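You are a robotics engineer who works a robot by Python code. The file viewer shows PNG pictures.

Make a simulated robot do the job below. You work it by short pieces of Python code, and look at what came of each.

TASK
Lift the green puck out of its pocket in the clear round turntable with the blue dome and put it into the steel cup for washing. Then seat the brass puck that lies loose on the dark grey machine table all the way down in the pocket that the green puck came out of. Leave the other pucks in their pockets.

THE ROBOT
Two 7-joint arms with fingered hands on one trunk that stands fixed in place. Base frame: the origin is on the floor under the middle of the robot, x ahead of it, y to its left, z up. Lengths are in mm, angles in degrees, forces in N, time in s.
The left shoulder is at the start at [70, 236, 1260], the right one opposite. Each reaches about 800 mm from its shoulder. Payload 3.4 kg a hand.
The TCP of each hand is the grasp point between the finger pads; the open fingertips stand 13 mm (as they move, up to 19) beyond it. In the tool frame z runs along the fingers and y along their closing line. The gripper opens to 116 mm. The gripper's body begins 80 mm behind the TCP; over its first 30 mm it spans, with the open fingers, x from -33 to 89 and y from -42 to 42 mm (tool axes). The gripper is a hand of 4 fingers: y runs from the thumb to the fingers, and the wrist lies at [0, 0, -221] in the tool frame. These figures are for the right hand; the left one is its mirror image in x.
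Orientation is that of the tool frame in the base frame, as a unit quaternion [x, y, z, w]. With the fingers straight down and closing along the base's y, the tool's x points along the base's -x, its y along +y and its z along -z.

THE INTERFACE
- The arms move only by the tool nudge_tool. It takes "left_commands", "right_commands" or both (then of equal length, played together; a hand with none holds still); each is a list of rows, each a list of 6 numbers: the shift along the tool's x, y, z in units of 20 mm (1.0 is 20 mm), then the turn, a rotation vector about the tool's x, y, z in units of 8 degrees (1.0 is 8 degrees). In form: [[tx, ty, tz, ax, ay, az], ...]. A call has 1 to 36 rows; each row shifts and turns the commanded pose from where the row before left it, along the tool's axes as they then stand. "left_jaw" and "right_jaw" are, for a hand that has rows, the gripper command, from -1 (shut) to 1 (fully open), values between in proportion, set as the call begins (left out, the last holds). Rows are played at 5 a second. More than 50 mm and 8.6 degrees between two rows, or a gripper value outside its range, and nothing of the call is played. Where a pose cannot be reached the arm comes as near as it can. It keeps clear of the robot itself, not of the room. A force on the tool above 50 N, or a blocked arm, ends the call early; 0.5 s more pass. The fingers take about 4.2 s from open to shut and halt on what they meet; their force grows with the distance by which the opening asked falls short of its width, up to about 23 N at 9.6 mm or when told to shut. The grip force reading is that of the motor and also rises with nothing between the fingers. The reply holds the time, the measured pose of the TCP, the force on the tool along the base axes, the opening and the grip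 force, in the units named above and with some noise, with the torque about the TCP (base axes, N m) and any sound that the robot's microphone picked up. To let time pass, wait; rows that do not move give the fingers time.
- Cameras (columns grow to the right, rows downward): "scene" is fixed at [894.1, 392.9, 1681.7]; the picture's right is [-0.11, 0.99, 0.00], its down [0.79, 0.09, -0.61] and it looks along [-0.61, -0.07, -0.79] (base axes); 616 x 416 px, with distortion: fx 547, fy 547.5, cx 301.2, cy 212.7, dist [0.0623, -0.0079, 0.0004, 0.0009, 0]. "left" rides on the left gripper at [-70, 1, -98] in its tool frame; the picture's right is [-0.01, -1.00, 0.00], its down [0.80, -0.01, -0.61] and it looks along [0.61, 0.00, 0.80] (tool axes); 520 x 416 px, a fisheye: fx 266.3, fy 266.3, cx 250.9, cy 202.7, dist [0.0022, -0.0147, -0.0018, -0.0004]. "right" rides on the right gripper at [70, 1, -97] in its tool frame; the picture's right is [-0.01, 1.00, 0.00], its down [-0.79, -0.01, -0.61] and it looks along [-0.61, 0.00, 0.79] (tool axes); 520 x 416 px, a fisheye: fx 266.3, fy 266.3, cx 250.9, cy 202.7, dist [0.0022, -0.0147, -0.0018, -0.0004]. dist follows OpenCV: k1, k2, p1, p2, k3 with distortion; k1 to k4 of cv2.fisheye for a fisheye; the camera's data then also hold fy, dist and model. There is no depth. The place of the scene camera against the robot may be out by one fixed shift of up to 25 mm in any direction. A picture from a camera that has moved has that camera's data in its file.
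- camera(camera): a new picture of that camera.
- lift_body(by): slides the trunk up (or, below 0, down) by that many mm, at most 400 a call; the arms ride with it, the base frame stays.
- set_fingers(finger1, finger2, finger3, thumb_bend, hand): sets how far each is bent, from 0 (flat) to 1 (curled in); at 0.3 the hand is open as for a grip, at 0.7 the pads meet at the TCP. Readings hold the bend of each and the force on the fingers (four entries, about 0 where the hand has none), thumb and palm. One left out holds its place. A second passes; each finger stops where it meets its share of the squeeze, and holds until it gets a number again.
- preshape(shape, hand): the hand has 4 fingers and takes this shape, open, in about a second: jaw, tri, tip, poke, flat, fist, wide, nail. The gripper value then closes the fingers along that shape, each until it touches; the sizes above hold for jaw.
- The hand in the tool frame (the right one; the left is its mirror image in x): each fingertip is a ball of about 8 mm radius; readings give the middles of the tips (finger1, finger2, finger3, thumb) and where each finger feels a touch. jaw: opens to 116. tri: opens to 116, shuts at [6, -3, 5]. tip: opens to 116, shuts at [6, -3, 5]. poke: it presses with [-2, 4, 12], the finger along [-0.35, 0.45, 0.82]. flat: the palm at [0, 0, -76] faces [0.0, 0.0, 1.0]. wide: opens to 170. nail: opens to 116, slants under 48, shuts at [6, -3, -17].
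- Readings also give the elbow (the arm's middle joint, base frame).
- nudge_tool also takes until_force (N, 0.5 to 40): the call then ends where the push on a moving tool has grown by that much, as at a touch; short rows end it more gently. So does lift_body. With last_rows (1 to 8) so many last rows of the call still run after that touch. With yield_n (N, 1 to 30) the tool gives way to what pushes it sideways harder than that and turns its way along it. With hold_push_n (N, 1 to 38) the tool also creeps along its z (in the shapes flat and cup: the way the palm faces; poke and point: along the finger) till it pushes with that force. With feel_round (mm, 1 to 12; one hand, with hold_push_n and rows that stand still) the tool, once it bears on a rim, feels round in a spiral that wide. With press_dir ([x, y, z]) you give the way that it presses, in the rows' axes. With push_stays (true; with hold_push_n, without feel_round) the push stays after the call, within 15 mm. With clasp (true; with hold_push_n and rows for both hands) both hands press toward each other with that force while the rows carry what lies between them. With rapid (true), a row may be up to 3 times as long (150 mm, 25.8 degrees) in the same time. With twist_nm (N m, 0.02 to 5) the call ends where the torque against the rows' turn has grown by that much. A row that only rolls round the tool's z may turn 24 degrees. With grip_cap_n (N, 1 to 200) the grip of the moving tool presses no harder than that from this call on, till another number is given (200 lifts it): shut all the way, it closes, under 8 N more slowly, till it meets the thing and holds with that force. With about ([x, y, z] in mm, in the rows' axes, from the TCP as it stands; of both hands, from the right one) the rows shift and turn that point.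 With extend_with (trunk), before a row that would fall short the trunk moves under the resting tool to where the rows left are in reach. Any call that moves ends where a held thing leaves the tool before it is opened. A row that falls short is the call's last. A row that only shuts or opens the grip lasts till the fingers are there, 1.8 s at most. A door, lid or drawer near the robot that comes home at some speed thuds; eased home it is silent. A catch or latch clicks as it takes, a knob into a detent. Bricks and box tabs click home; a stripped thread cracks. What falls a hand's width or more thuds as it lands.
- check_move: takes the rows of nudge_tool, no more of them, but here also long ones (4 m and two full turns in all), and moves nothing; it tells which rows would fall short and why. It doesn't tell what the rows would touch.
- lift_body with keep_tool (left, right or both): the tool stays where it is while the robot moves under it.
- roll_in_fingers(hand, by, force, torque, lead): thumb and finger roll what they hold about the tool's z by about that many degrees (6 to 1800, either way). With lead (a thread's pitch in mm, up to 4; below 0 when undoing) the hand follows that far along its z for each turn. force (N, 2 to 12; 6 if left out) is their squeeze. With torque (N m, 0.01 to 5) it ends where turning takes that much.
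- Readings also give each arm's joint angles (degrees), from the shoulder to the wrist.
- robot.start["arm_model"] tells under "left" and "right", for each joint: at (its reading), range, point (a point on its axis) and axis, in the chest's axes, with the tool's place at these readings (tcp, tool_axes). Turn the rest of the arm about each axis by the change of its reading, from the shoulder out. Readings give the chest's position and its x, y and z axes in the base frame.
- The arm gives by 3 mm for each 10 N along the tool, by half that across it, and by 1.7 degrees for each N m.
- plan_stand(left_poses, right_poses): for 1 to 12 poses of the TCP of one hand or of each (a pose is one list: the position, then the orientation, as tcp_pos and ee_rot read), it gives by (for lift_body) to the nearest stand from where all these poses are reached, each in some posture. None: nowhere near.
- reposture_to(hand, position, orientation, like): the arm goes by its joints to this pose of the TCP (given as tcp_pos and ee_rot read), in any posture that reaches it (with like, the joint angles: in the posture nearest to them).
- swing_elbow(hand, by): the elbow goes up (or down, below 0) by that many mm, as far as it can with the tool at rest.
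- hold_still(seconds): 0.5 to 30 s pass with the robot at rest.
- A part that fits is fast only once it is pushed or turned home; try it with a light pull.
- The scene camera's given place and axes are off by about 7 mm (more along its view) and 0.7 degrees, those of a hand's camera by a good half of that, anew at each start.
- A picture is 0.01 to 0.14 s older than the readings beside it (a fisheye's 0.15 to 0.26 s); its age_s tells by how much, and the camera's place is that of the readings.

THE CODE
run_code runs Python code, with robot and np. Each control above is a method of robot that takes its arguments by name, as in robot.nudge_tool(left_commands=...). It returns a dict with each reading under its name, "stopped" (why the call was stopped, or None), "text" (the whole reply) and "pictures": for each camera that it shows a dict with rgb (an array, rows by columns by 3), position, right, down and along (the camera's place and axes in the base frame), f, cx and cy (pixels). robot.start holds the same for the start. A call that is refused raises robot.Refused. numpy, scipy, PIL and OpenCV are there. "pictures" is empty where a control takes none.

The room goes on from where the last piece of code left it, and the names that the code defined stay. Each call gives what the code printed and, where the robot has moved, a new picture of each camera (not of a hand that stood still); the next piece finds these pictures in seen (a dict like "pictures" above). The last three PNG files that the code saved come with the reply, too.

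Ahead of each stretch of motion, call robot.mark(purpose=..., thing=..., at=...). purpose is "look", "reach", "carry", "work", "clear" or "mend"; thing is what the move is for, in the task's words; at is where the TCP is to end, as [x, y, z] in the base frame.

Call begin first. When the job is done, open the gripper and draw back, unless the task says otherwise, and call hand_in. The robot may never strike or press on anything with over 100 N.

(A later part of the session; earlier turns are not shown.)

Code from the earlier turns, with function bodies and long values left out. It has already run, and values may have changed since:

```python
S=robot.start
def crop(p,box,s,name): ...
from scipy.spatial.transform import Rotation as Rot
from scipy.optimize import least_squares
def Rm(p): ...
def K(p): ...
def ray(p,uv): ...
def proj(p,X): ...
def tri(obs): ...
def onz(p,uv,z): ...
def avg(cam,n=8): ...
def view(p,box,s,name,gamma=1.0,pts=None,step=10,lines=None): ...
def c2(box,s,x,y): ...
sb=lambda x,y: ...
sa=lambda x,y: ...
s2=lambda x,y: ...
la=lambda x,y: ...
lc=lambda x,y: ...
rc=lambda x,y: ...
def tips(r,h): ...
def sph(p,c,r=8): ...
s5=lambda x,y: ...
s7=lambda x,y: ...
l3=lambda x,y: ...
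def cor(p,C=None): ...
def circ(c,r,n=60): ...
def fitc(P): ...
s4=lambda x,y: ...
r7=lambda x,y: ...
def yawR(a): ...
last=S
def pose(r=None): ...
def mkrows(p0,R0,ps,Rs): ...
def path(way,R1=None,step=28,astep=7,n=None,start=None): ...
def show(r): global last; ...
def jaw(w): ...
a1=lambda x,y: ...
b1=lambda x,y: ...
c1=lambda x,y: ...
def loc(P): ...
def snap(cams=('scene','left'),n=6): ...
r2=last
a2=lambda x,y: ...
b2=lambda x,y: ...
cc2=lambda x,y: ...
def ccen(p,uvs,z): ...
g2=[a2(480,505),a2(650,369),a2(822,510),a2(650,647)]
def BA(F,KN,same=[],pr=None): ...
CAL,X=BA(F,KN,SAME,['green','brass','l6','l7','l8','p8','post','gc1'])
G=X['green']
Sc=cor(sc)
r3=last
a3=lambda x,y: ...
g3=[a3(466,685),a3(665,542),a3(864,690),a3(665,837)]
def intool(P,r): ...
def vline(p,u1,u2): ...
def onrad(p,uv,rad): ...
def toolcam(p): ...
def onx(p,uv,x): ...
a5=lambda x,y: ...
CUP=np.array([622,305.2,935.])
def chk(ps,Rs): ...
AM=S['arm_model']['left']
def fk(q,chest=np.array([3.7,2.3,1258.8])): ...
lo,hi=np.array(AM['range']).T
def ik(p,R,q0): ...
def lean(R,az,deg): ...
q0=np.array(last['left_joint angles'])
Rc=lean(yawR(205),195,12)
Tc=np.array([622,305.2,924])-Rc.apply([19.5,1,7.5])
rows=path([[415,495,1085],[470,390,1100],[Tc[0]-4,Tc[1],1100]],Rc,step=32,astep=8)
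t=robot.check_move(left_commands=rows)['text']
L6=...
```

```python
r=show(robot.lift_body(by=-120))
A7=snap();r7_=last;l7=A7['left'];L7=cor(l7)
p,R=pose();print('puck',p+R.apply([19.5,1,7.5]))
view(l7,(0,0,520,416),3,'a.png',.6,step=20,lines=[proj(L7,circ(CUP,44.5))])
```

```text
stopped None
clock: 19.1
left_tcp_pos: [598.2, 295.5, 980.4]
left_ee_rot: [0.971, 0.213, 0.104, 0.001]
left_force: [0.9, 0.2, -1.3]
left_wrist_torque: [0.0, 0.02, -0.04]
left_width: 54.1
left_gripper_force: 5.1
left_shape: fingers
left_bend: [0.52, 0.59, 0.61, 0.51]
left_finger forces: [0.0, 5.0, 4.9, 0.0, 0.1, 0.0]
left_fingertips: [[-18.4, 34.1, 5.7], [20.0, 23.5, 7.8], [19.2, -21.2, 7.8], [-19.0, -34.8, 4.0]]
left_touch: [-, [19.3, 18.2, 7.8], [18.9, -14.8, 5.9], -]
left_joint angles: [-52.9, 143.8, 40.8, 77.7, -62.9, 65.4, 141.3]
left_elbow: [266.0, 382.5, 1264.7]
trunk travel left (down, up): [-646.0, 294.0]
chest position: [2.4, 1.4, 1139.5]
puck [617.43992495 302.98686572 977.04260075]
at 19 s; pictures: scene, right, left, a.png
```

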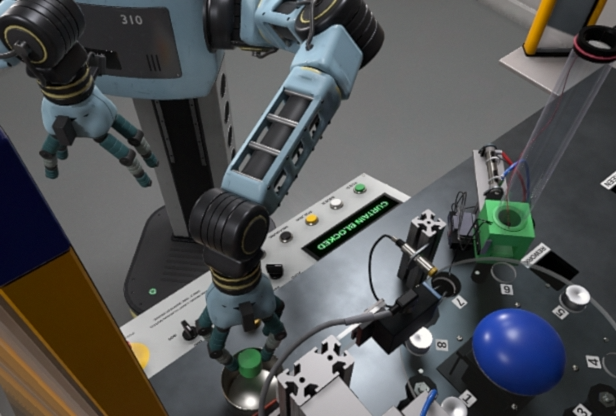

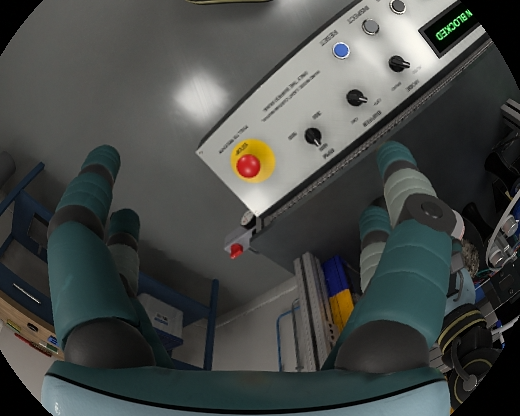

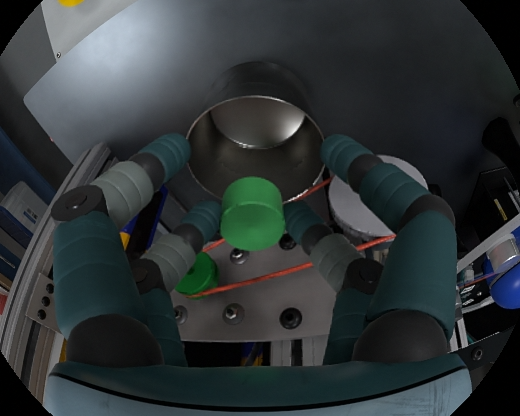

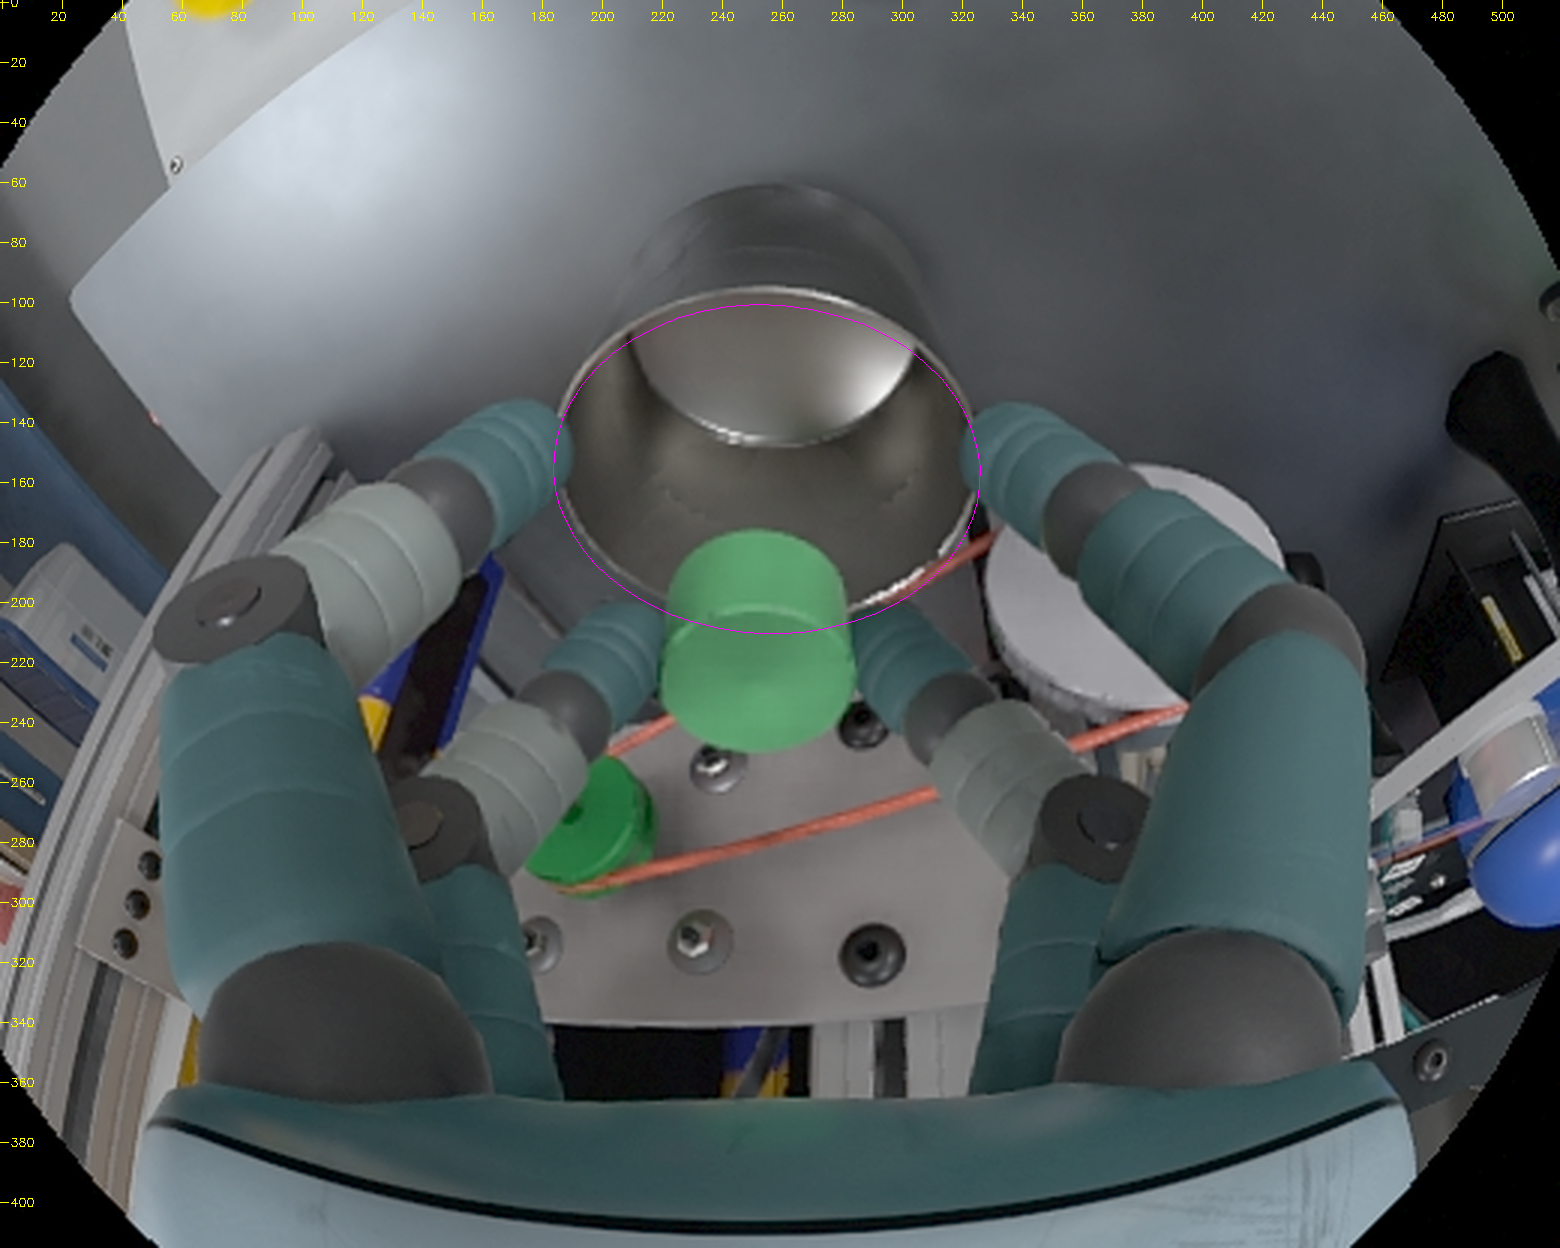

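```python
for z in [929,931,933,935]:
    print(z,fitc([onz(L6,l3(*u),z) for u in [(641,250),(775,127),(912,255),(780,370)]]),fitc([onz(L7,l3(*u),z) for u in [(560,410),(762,288),(972,415),(900,586),(620,575),(650,315),(880,315)]]))
```

```text
929 (array([622.6, 305.7]), np.float64(45.6)) (array([623.1, 305.4]), np.float64(45.8))
931 (array([621.8, 305.3]), np.float64(45.2)) (array([621.6, 304.7]), np.float64(45.1))
933 (array([621., 305.]), np.float64(44.8)) (array([620., 304.]), np.float64(44.4))
935 (array([620.2, 304.6]), np.float64(44.5)) (array([618.5, 303.4]), np.float64(43.8))
at 19 s; pictures: none, as the robot has not moved
```

```python
CUP=np.array([621.7,305,931.])
Tc=np.array([621.7,305,923])-Rc.apply([19.5,1,7.5])
show(robot.set_fingers(finger1=0.38,thumb_bend=0.38,hand='left'))
rows=path([Tc],Rc,n=6)
t=robot.check_move(left_commands=rows)['text'];print(t)
if t.startswith('every') and min(last['left_finger forces'][1:3])>2:
    show(robot.nudge_tool(left_commands=rows,until_force=4))
A8=snap();r8=last;l8=A8['left'];L8=cor(l8)
p,R=pose();print('puck',p+R.apply([19.5,1,7.5]))
view(l8,(0,0,520,416),3,'a.png',.6,step=20,lines=[proj(L8,circ(CUP,45))])
```

```text
stopped None
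clock: 20.0
left_tcp_pos: [598.6, 295.6, 979.9]
left_ee_rot: [0.971, 0.213, 0.104, 0.001]
left_force: [1.5, 1.3, -0.8]
left_mean force: [0.03, 0.03, 0.03]
left_wrist_torque: [0.0, -0.02, 0.0]
left_width: 91.9
left_gripper_force: 4.8
left_shape: fingers
left_bend: [0.39, 0.59, 0.61, 0.38]
left_finger forces: [0.1, 4.9, 5.0, 0.0, 0.0, 0.0]
left_fingertips: [[-19.1, 52.9, 4.4], [20.0, 23.5, 7.8], [19.2, -21.2, 7.8], [-19.3, -53.9, 5.2]]
left_touch: [-, [19.0, 16.9, 7.9], [19.2, -14.9, 6.1], -]
left_joint angles: [-52.9, 143.8, 40.8, 77.7, -62.9, 65.3, 141.3]
left_elbow: [266.0, 382.5, 1264.7]
trunk travel left (down, up): [-646.0, 294.0]
chest position: [2.7, 1.4, 1139.5]
every row is in reach
left fingertips at the last pose, as now bent (base frame): [[609.0, 242.0, 920.0], [631.0, 285.0, 924.0], [612.0, 325.0, 924.0], [564.0, 339.0, 917.0]]
stopped None
clock: 22.8
left_tcp_pos: [602.6, 297.8, 927.7]
left_ee_rot: [0.971, 0.217, 0.103, -0.005]
left_force: [0.2, -0.4, -0.3]
left_wrist_torque: [0.0, 0.01, -0.02]
left_width: 92.6
left_gripper_force: 4.6
left_shape: fingers
left_bend: [0.38, 0.59, 0.61, 0.38]
left_finger forces: [0.1, 4.9, 5.0, 0.0, 0.0, 0.1]
left_fingertips: [[-19.5, 53.5, 4.5], [20.0, 23.5, 7.8], [19.2, -21.2, 7.8], [-19.3, -53.9, 5.2]]
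left_touch: [-, [19.1, 17.3, 7.5], [18.4, -15.1, 7.6], -]
left_joint angles: [-58.2, 145.3, 38.3, 77.2, -64.1, 58.9, 142.8]
left_elbow: [280.0, 376.4, 1244.0]
left joints allow a turn about the tool's z of: [310.0, -30.0]
trunk travel left (down, up): [-646.0, 294.0]
chest position: [2.6, 1.4, 1139.5]
puck [621.75633583 305.49490208 924.33499186]
at 23 s; pictures: scene, left, a.png
```

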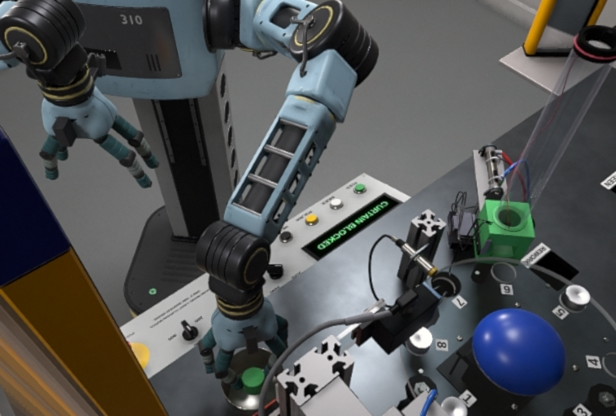

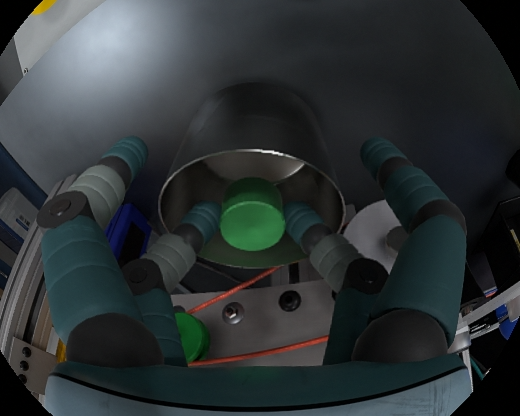

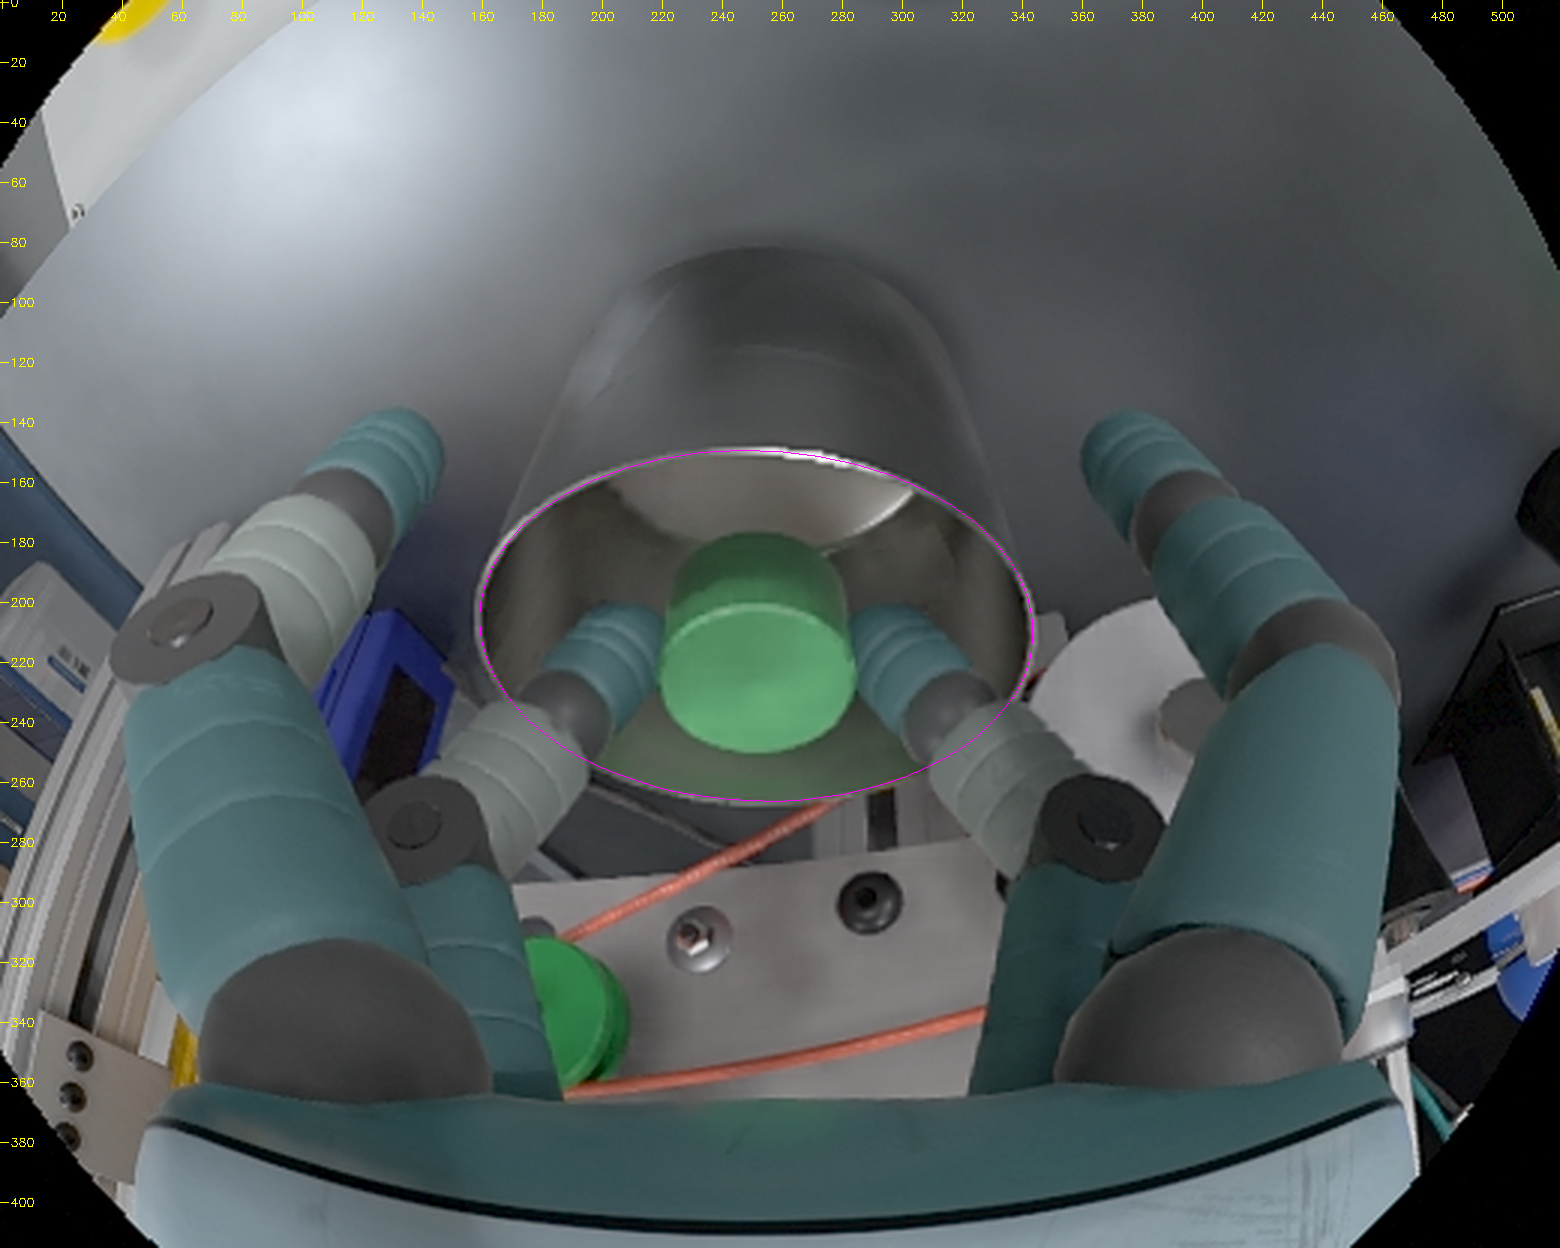

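```python
robot.mark(purpose='clear',thing='green puck',at=[597,296,968])
show(robot.set_fingers(finger2=0.56,finger3=0.565,hand='left'))
A9=snap()
view(A9['left'],(120,60,400,300),4,'a.png',.6,step=20)
view(A9['scene'],(180,300,320,416),7,'b.png',.6,step=20)
```

```text
stopped None
clock: 23.8
left_tcp_pos: [603.1, 297.6, 927.7]
left_ee_rot: [0.971, 0.217, 0.103, -0.005]
left_force: [-0.1, -0.5, -0.4]
left_mean force: [0.13, -0.02, 0.18]
left_wrist_torque: [0.01, 0.01, 0.0]
left_width: 92.6
left_gripper_force: 0.1
left_shape: fingers
left_bend: [0.38, 0.56, 0.56, 0.38]
left_finger forces: [0.0, 0.0, 0.0, 0.0, 0.0, 0.1]
left_fingertips: [[-19.5, 53.5, 4.5], [19.2, 27.5, 5.2], [19.1, -28.2, 4.9], [-19.3, -53.9, 5.2]]
left_joint angles: [-58.3, 145.4, 38.3, 77.1, -64.1, 58.9, 142.7]
left_elbow: [282.1, 376.2, 1242.8]
trunk travel left (down, up): [-646.0, 294.0]
chest position: [2.6, 1.4, 1139.5]
at 24 s; pictures: scene, a.png, b.png
```

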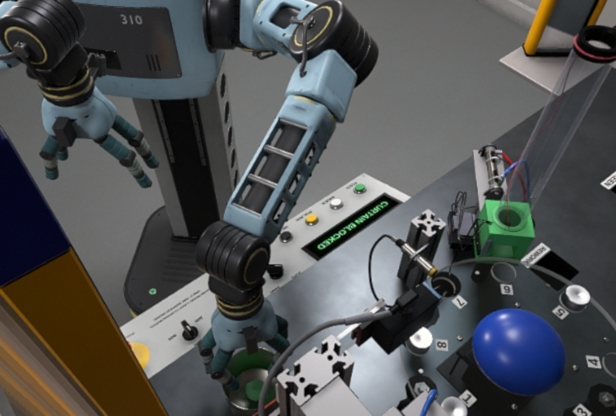

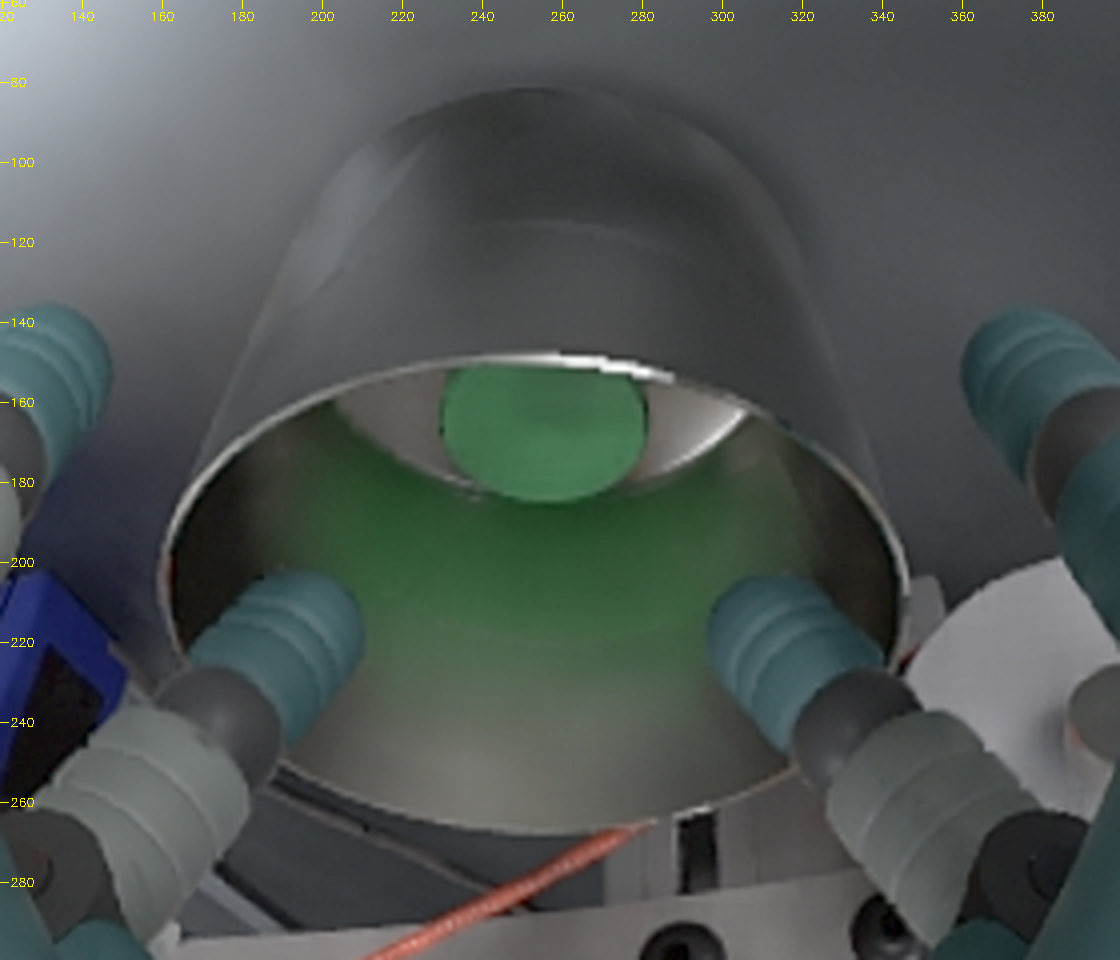

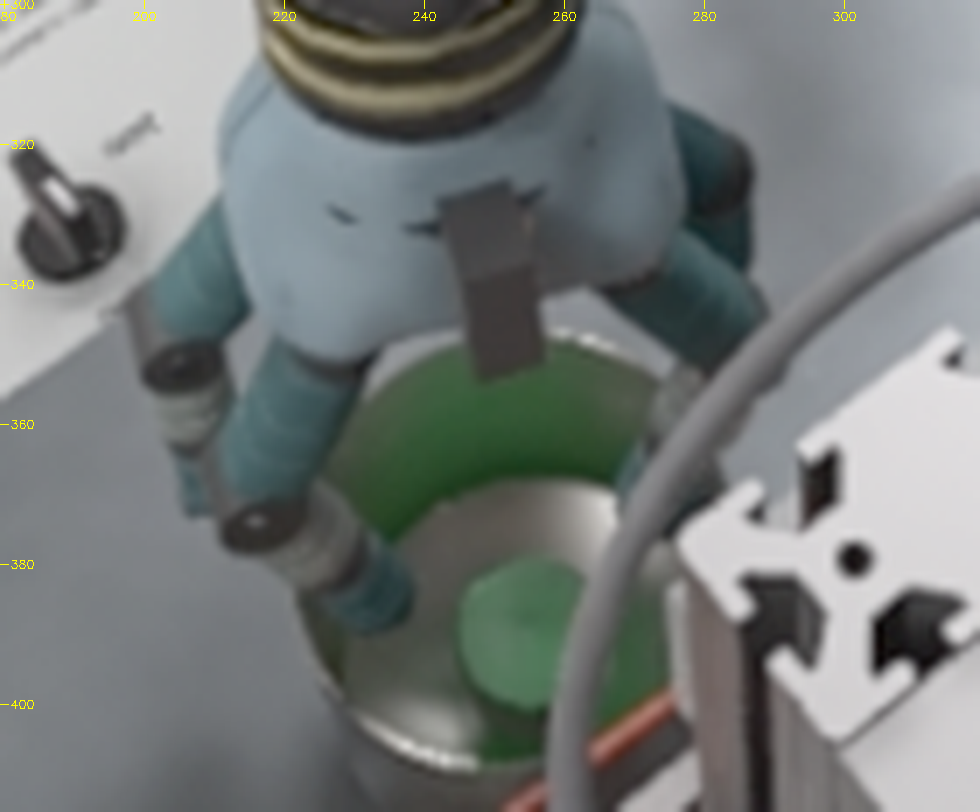

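```python
show(robot.nudge_tool(left_commands=path([[597,296,966]],n=3)))
B=X['brass'].copy();Rb=yawR(170);Tb=B-Rb.apply([19.2,0,0]);Tb[2]=881
robot.mark(purpose='reach',thing='brass puck',at=Tb.round(1).tolist())
rows=path([[Tb[0]+15,Tb[1],975],[Tb[0],Tb[1],935],[Tb[0],Tb[1],908]],Rb,step=22)
t=robot.check_move(left_commands=rows)['text'];print(t)
if t.startswith('every') and not last['stopped']:
    show(robot.nudge_tool(left_commands=rows,left_jaw=jaw(54)))
A10=snap(('scene','left','right'));r10=last;l10=A10['left'];L10=cor(l10)
view(l10,(140,110,370,280),6,'a.png',.6,lines=[proj(L10,circ(B,16)),proj(L10,circ(B-[0,0,20],16))])
view(A10['scene'],(170,240,330,416),6,'b.png',.7,lines=[sph(Sc,c) for c in tips(last,'left')])
print(Tb)
```

```text
stopped None
clock: 24.9
left_tcp_pos: [595.3, 296.7, 964.9]
left_ee_rot: [0.971, 0.217, 0.104, -0.01]
left_force: [-0.1, -0.1, 0.0]
left_wrist_torque: [-0.03, -0.02, 0.01]
left_width: 92.6
left_gripper_force: 0.1
left_shape: fingers
left_bend: [0.38, 0.56, 0.56, 0.38]
left_finger forces: [0.0, 0.0, 0.0, 0.1, 0.0, 0.0]
left_fingertips: [[-19.5, 53.5, 4.5], [19.2, 27.5, 5.2], [19.1, -28.2, 4.9], [-19.3, -53.9, 5.2]]
left_joint angles: [-54.0, 144.2, 39.8, 78.9, -64.3, 63.6, 143.2]
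left_elbow: [271.4, 380.8, 1260.5]
left joints allow a turn about the tool's z of: [310.0, -30.0]
trunk travel left (down, up): [-646.0, 294.0]
chest position: [2.6, 1.5, 1139.6]
every row is in reach
left fingertips at the last pose, as now bent (base frame): [[456.0, 231.0, 903.0], [498.0, 250.0, 903.0], [508.0, 305.0, 903.0], [475.0, 337.0, 903.0]]
stopped None
clock: 27.4
left_tcp_pos: [484.1, 280.6, 909.2]
left_ee_rot: [0.996, -0.088, 0.002, 0.003]
left_force: [0.2, 0.3, -0.9]
left_wrist_torque: [0.0, -0.01, -0.01]
left_width: 53.7
left_gripper_force: 0.0
left_shape: tri
left_bend: [0.51, 0.52, 0.52, 0.52]
left_finger forces: [0.1, 0.0, 0.1, 0.0, 0.0, 0.1]
left_fingertips: [[-19.5, 34.6, 5.1], [18.7, 34.5, 3.9], [19.0, -35.0, 3.6], [-18.9, -35.1, 4.8]]
left_joint angles: [-50.9, 132.6, 37.2, 100.8, -67.0, 65.2, 116.2]
left_elbow: [241.9, 426.6, 1246.7]
left joints allow a turn about the tool's z of: [290.0, -60.0]
trunk travel left (down, up): [-646.0, 294.0]
chest position: [2.5, 1.5, 1139.2]
[482.77238239 281.61039402 881.        ]
at 27 s; pictures: scene, left, a.png, b.png
```

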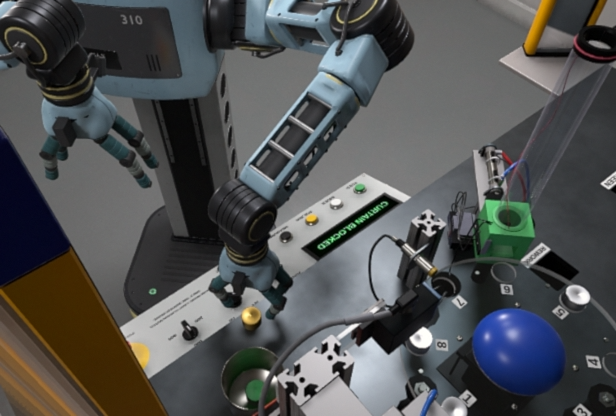

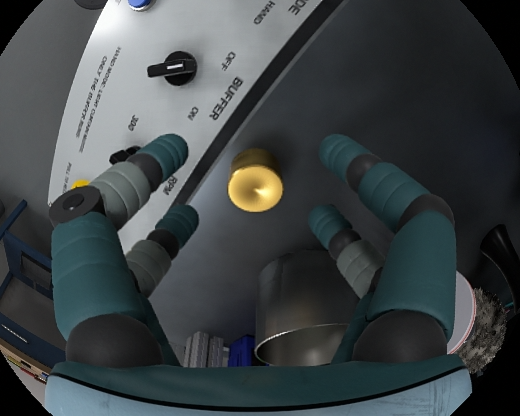

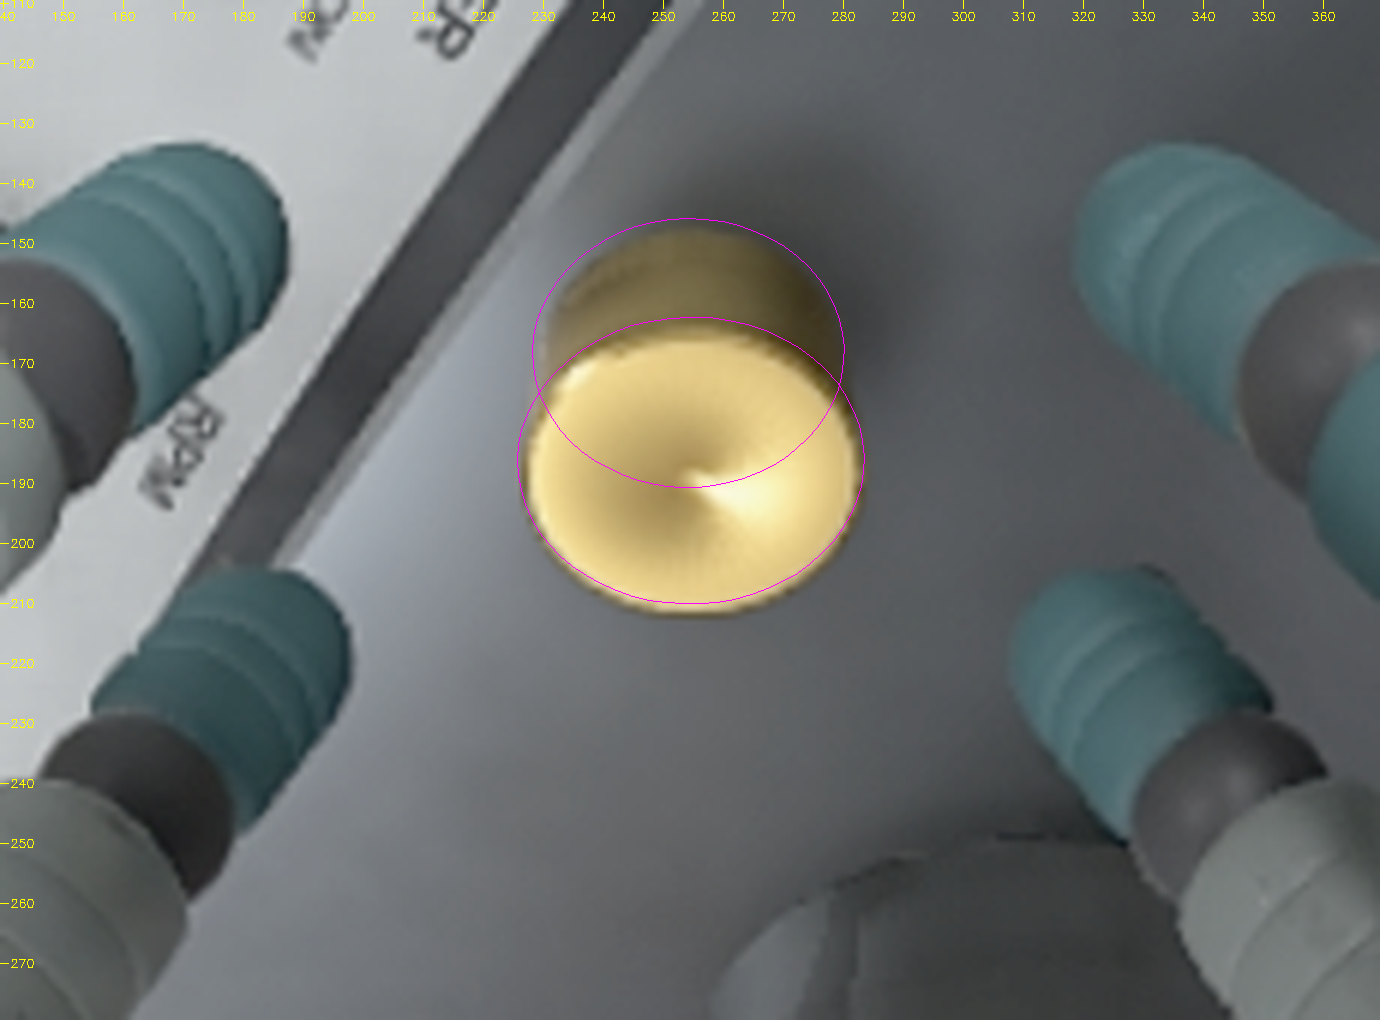

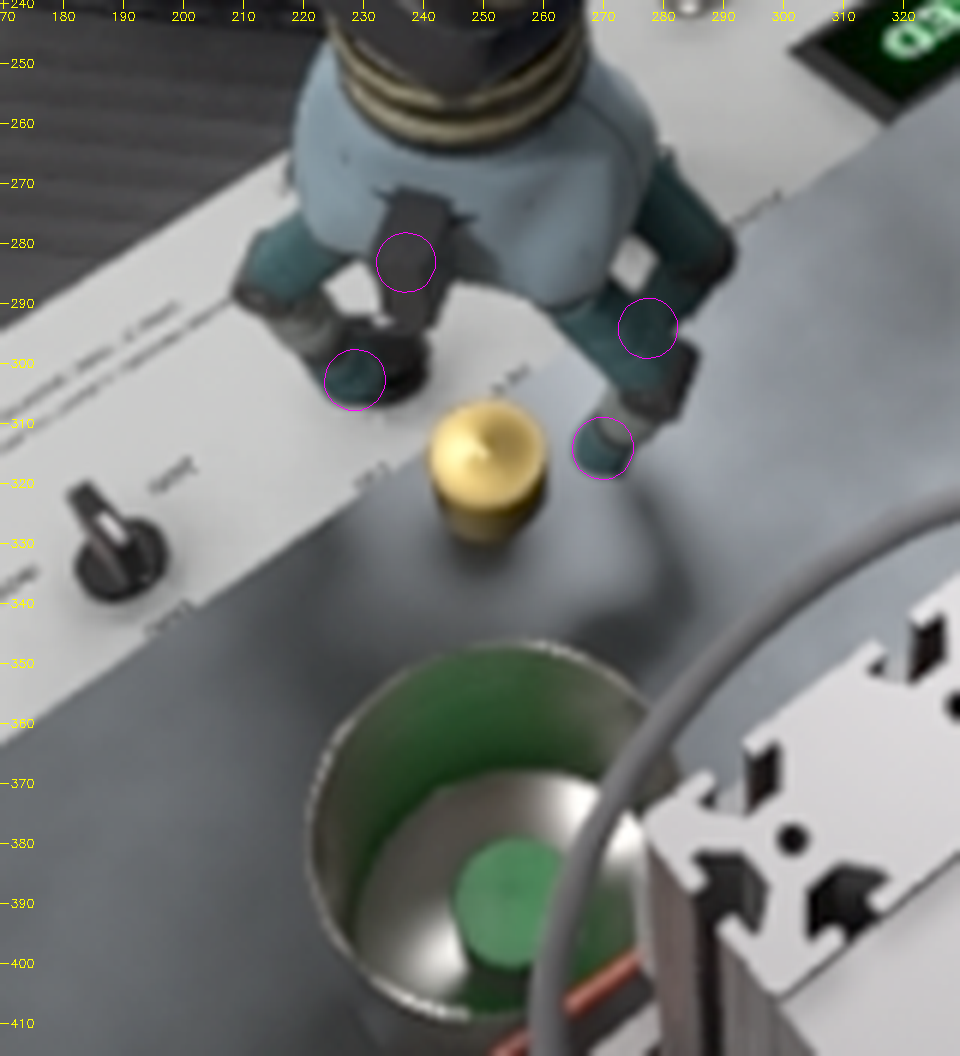

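```python
TC=toolcam(l10)
def puck_tool(uvs,rad=15.85):
    def f(z):
        P=np.array([onz(TC,u,z) for u in uvs])[:,:2];A=np.c_[2*P,np.ones(len(P))];s=np.linalg.lstsq(A,(P**2).sum(1),rcond=None)[0];return s[:2],np.sqrt(s[2]+s[:2]@s[:2])
    z=TC['position'][2]+(0-TC['position'][2])*rad/f(0)[1]
    return np.r_[f(z)[0],z].round(1)
print('green hover',puck_tool(g2),intool(G,r2).round(1))
print('green before',puck_tool(g3),intool(G,r3).round(1))
print('green gripped',puck_tool([a3(473,700),a3(668,551),a3(867,700),a3(668,851)]))
bu=[a3(521,470),a3(690,330),a3(862,475),a3(690,620)]
print('brass',puck_tool(bu),intool(B,r10).round(1))
print(tri([(Sc,s5(707,777)),(L10,ccen(l10,bu,881))]))
for z in [880,881.5,883]: print(z,fitc([onz(L10,u,z) for u in bu]))
print(intool(l10['position'],r10))
```

```text
green hover [20.3 -2.7 25.7] [18.6 -2.5 23.6]
green before [19.8  1.6 -0.3] [22.1  1.4 -2.3]
green gripped [19.9  1.2 -1.5]
brass [16.9 -0.9 26. ] [17.6 -1.  27.8]
(array([502.29915748, 278.48555953, 883.04791959]), [array([-0.1, -0. ]), array([ 0.4, -0.1])])
880 (array([504.4, 277.9]), np.float64(16.3))
881.5 (array([503.4, 278.1]), np.float64(16.1))
883 (array([502.4, 278.2]), np.float64(15.9))
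[-68.67734546   0.86759955 -96.90758222]
at 27 s; pictures: none, as the robot has not moved
```

```python
d=np.array([-2.2,-0.9,25.4])
rows=[np.r_[d*f/20,0,0,0].tolist() for f in [.2,.2,.2,.2,.13,.07]]
show(robot.nudge_tool(left_commands=rows+[[0]*6],until_force=5))
A11=snap(('left',));r11=last;l11=A11['left']
view(l11,(140,110,370,280),6,'a.png',.6,lines=[proj(TC,circ([19.2,0,.7],15.85))])
```

```text
stopped None
clock: 29.0
left_tcp_pos: [483.1, 281.9, 882.1]
left_ee_rot: [0.996, -0.089, 0.004, 0.003]
left_force: [-0.4, -0.7, -0.4]
left_wrist_torque: [0.02, 0.02, 0.01]
left_width: 53.7
left_gripper_force: 0.0
left_shape: tri
left_bend: [0.51, 0.52, 0.52, 0.52]
left_finger forces: [0.1, 0.0, 0.0, 0.0, 0.0, 0.1]
left_fingertips: [[-19.5, 34.6, 5.1], [18.7, 34.5, 3.9], [19.0, -35.0, 3.6], [-18.9, -35.1, 4.8]]
left_joint angles: [-53.5, 133.2, 35.7, 101.0, -68.6, 61.5, 116.9]
left_elbow: [242.7, 422.9, 1237.5]
left joints allow a turn about the tool's z of: [290.0, -60.0]
trunk travel left (down, up): [-646.0, 294.0]
chest position: [2.3, 1.5, 1139.2]
at 29 s; pictures: scene, left, a.png
```

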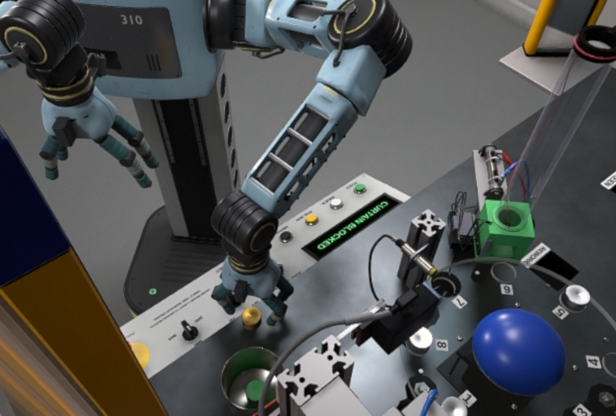

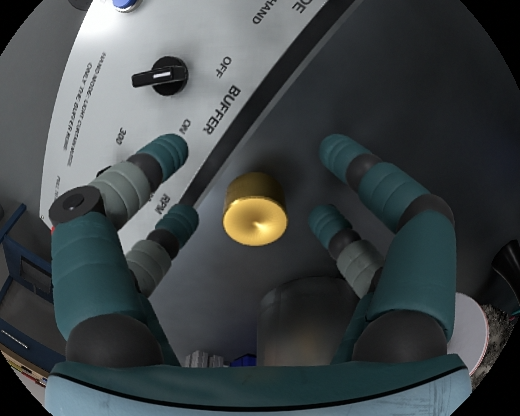

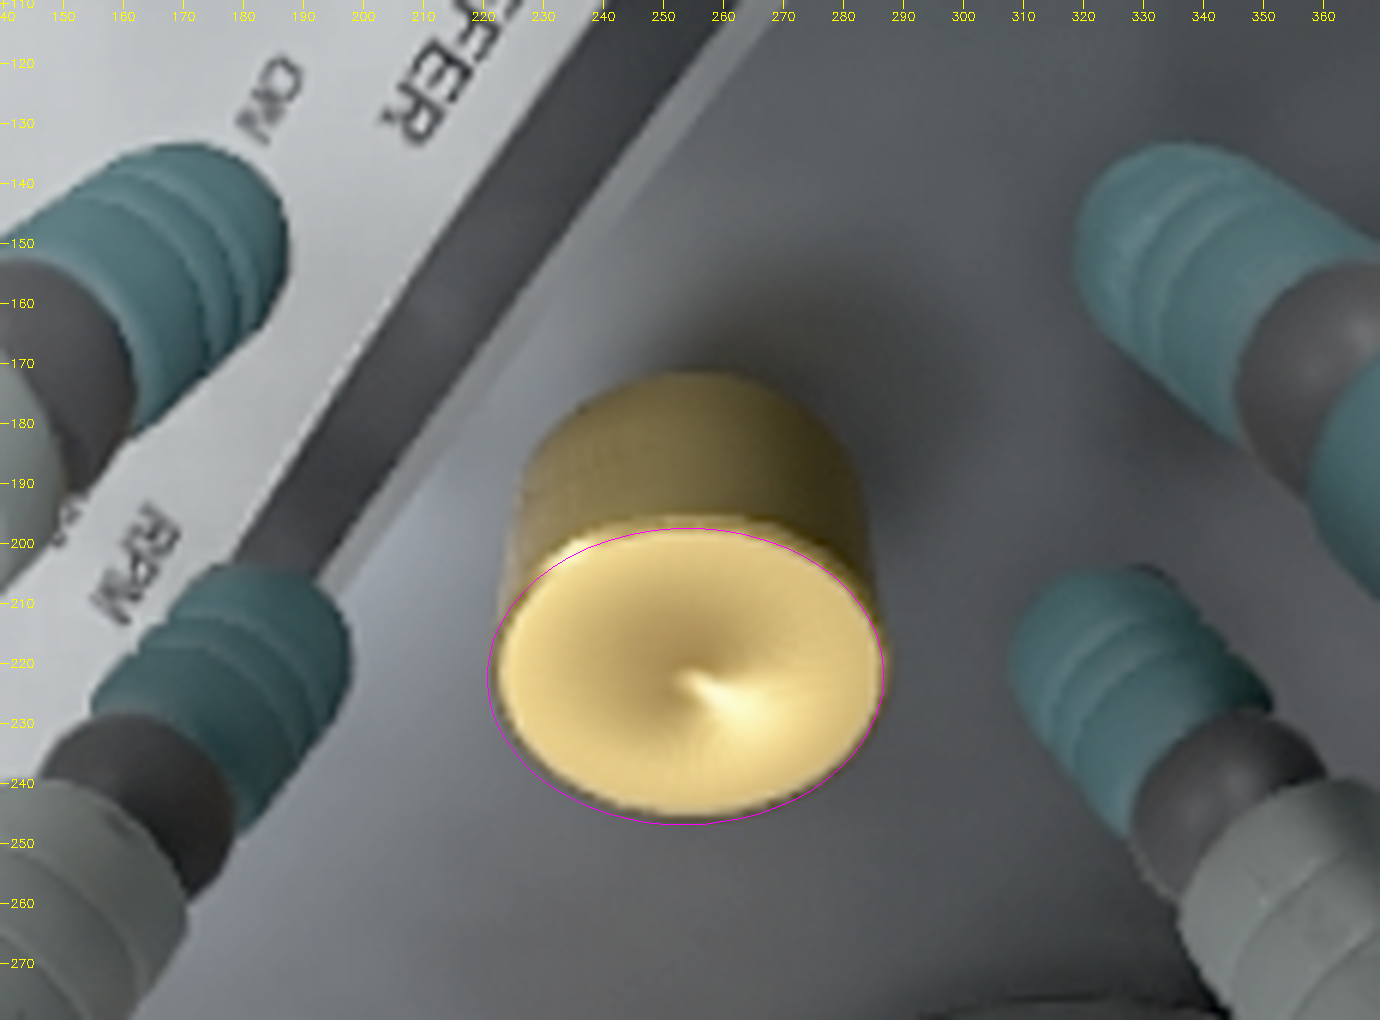

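```python
show(robot.set_fingers(finger2=0.7,finger3=0.7,hand='left'))
A12=snap(('left',));r12=last;l12=A12['left']
view(l12,(140,110,370,280),6,'a.png',.6,lines=[proj(TC,circ([19.2,0,.7],15.85))])
```

```text
stopped None
clock: 30.4
left_tcp_pos: [482.9, 281.9, 882.6]
left_ee_rot: [0.996, -0.089, 0.004, 0.003]
left_force: [0.2, -0.7, 1.5]
left_mean force: [0.04, 0.16, 0.12]
left_wrist_torque: [0.01, -0.06, 0.02]
left_width: 55.3
left_gripper_force: 5.6
left_shape: fingers
left_bend: [0.51, 0.6, 0.6, 0.52]
left_finger forces: [0.1, 5.2, 5.4, 0.0, 0.0, 0.0]
left_fingertips: [[-19.5, 34.6, 5.1], [19.4, 21.2, 7.5], [18.8, -22.1, 7.1], [-18.9, -35.1, 4.8]]
left_touch: [-, [20.5, 14.7, 6.5], [18.2, -15.8, 6.5], -]
left_joint angles: [-53.4, 133.1, 35.7, 101.0, -68.6, 61.5, 116.9]
left_elbow: [242.7, 422.9, 1237.5]
trunk travel left (down, up): [-646.0, 294.0]
chest position: [2.1, 1.4, 1139.2]
at 30 s; pictures: scene, a.png
```

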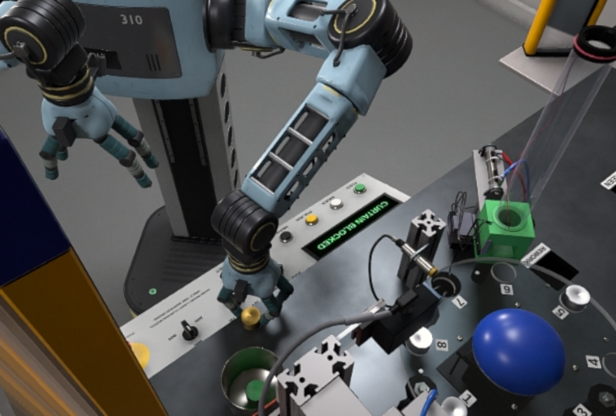

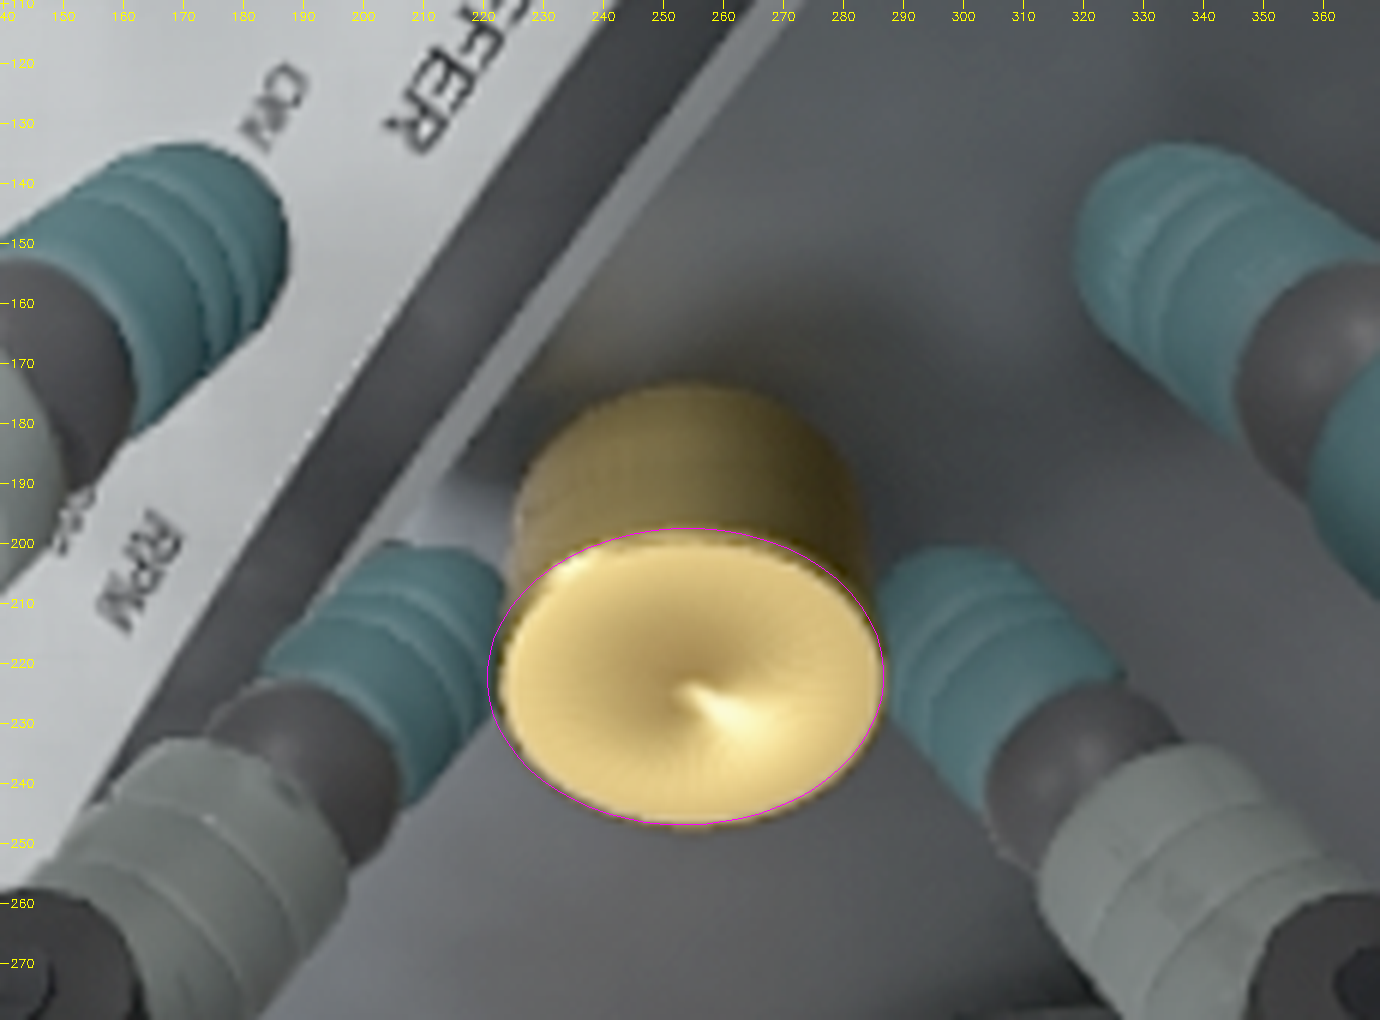

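```python
robot.mark(purpose='carry',thing='brass puck',at=[486.5,582,993])
p0,R0=pose()
show(robot.nudge_tool(left_commands=mkrows(p0,R0,[p0+[0,y,h] for y,h in [(0,2),(0,7),(1,15),(3,24),(5,30)]],[R0]*5)))
A13=snap(('left',));r13=last;l13=A13['left']
view(l13,(140,110,370,280),6,'a.png',.6,lines=[proj(TC,circ([19.2,0,.7],15.85))])
```

```text
stopped None
clock: 32.0
left_tcp_pos: [484.4, 286.9, 914.3]
left_ee_rot: [0.996, -0.089, 0.004, 0.003]
left_force: [-1.1, 0.5, -1.5]
left_wrist_torque: [0.03, 0.02, 0.0]
left_width: 55.3
left_gripper_force: 5.0
left_shape: fingers
left_bend: [0.51, 0.6, 0.6, 0.52]
left_finger forces: [0.1, 4.9, 5.0, 0.0, 0.1, 0.1]
left_fingertips: [[-19.5, 34.6, 5.1], [19.2, 21.2, 7.8], [19.0, -21.8, 7.9], [-18.9, -35.1, 4.8]]
left_touch: [-, [20.6, 15.7, 8.4], [19.0, -15.5, 7.6], -]
left_joint angles: [-50.0, 131.3, 37.2, 101.0, -67.3, 66.2, 115.5]
left_elbow: [232.2, 431.5, 1245.4]
left joints allow a turn about the tool's z of: [290.0, -60.0]
trunk travel left (down, up): [-646.0, 294.0]
chest position: [3.6, 1.4, 1138.9]
at 32 s; pictures: scene, left, a.png
```

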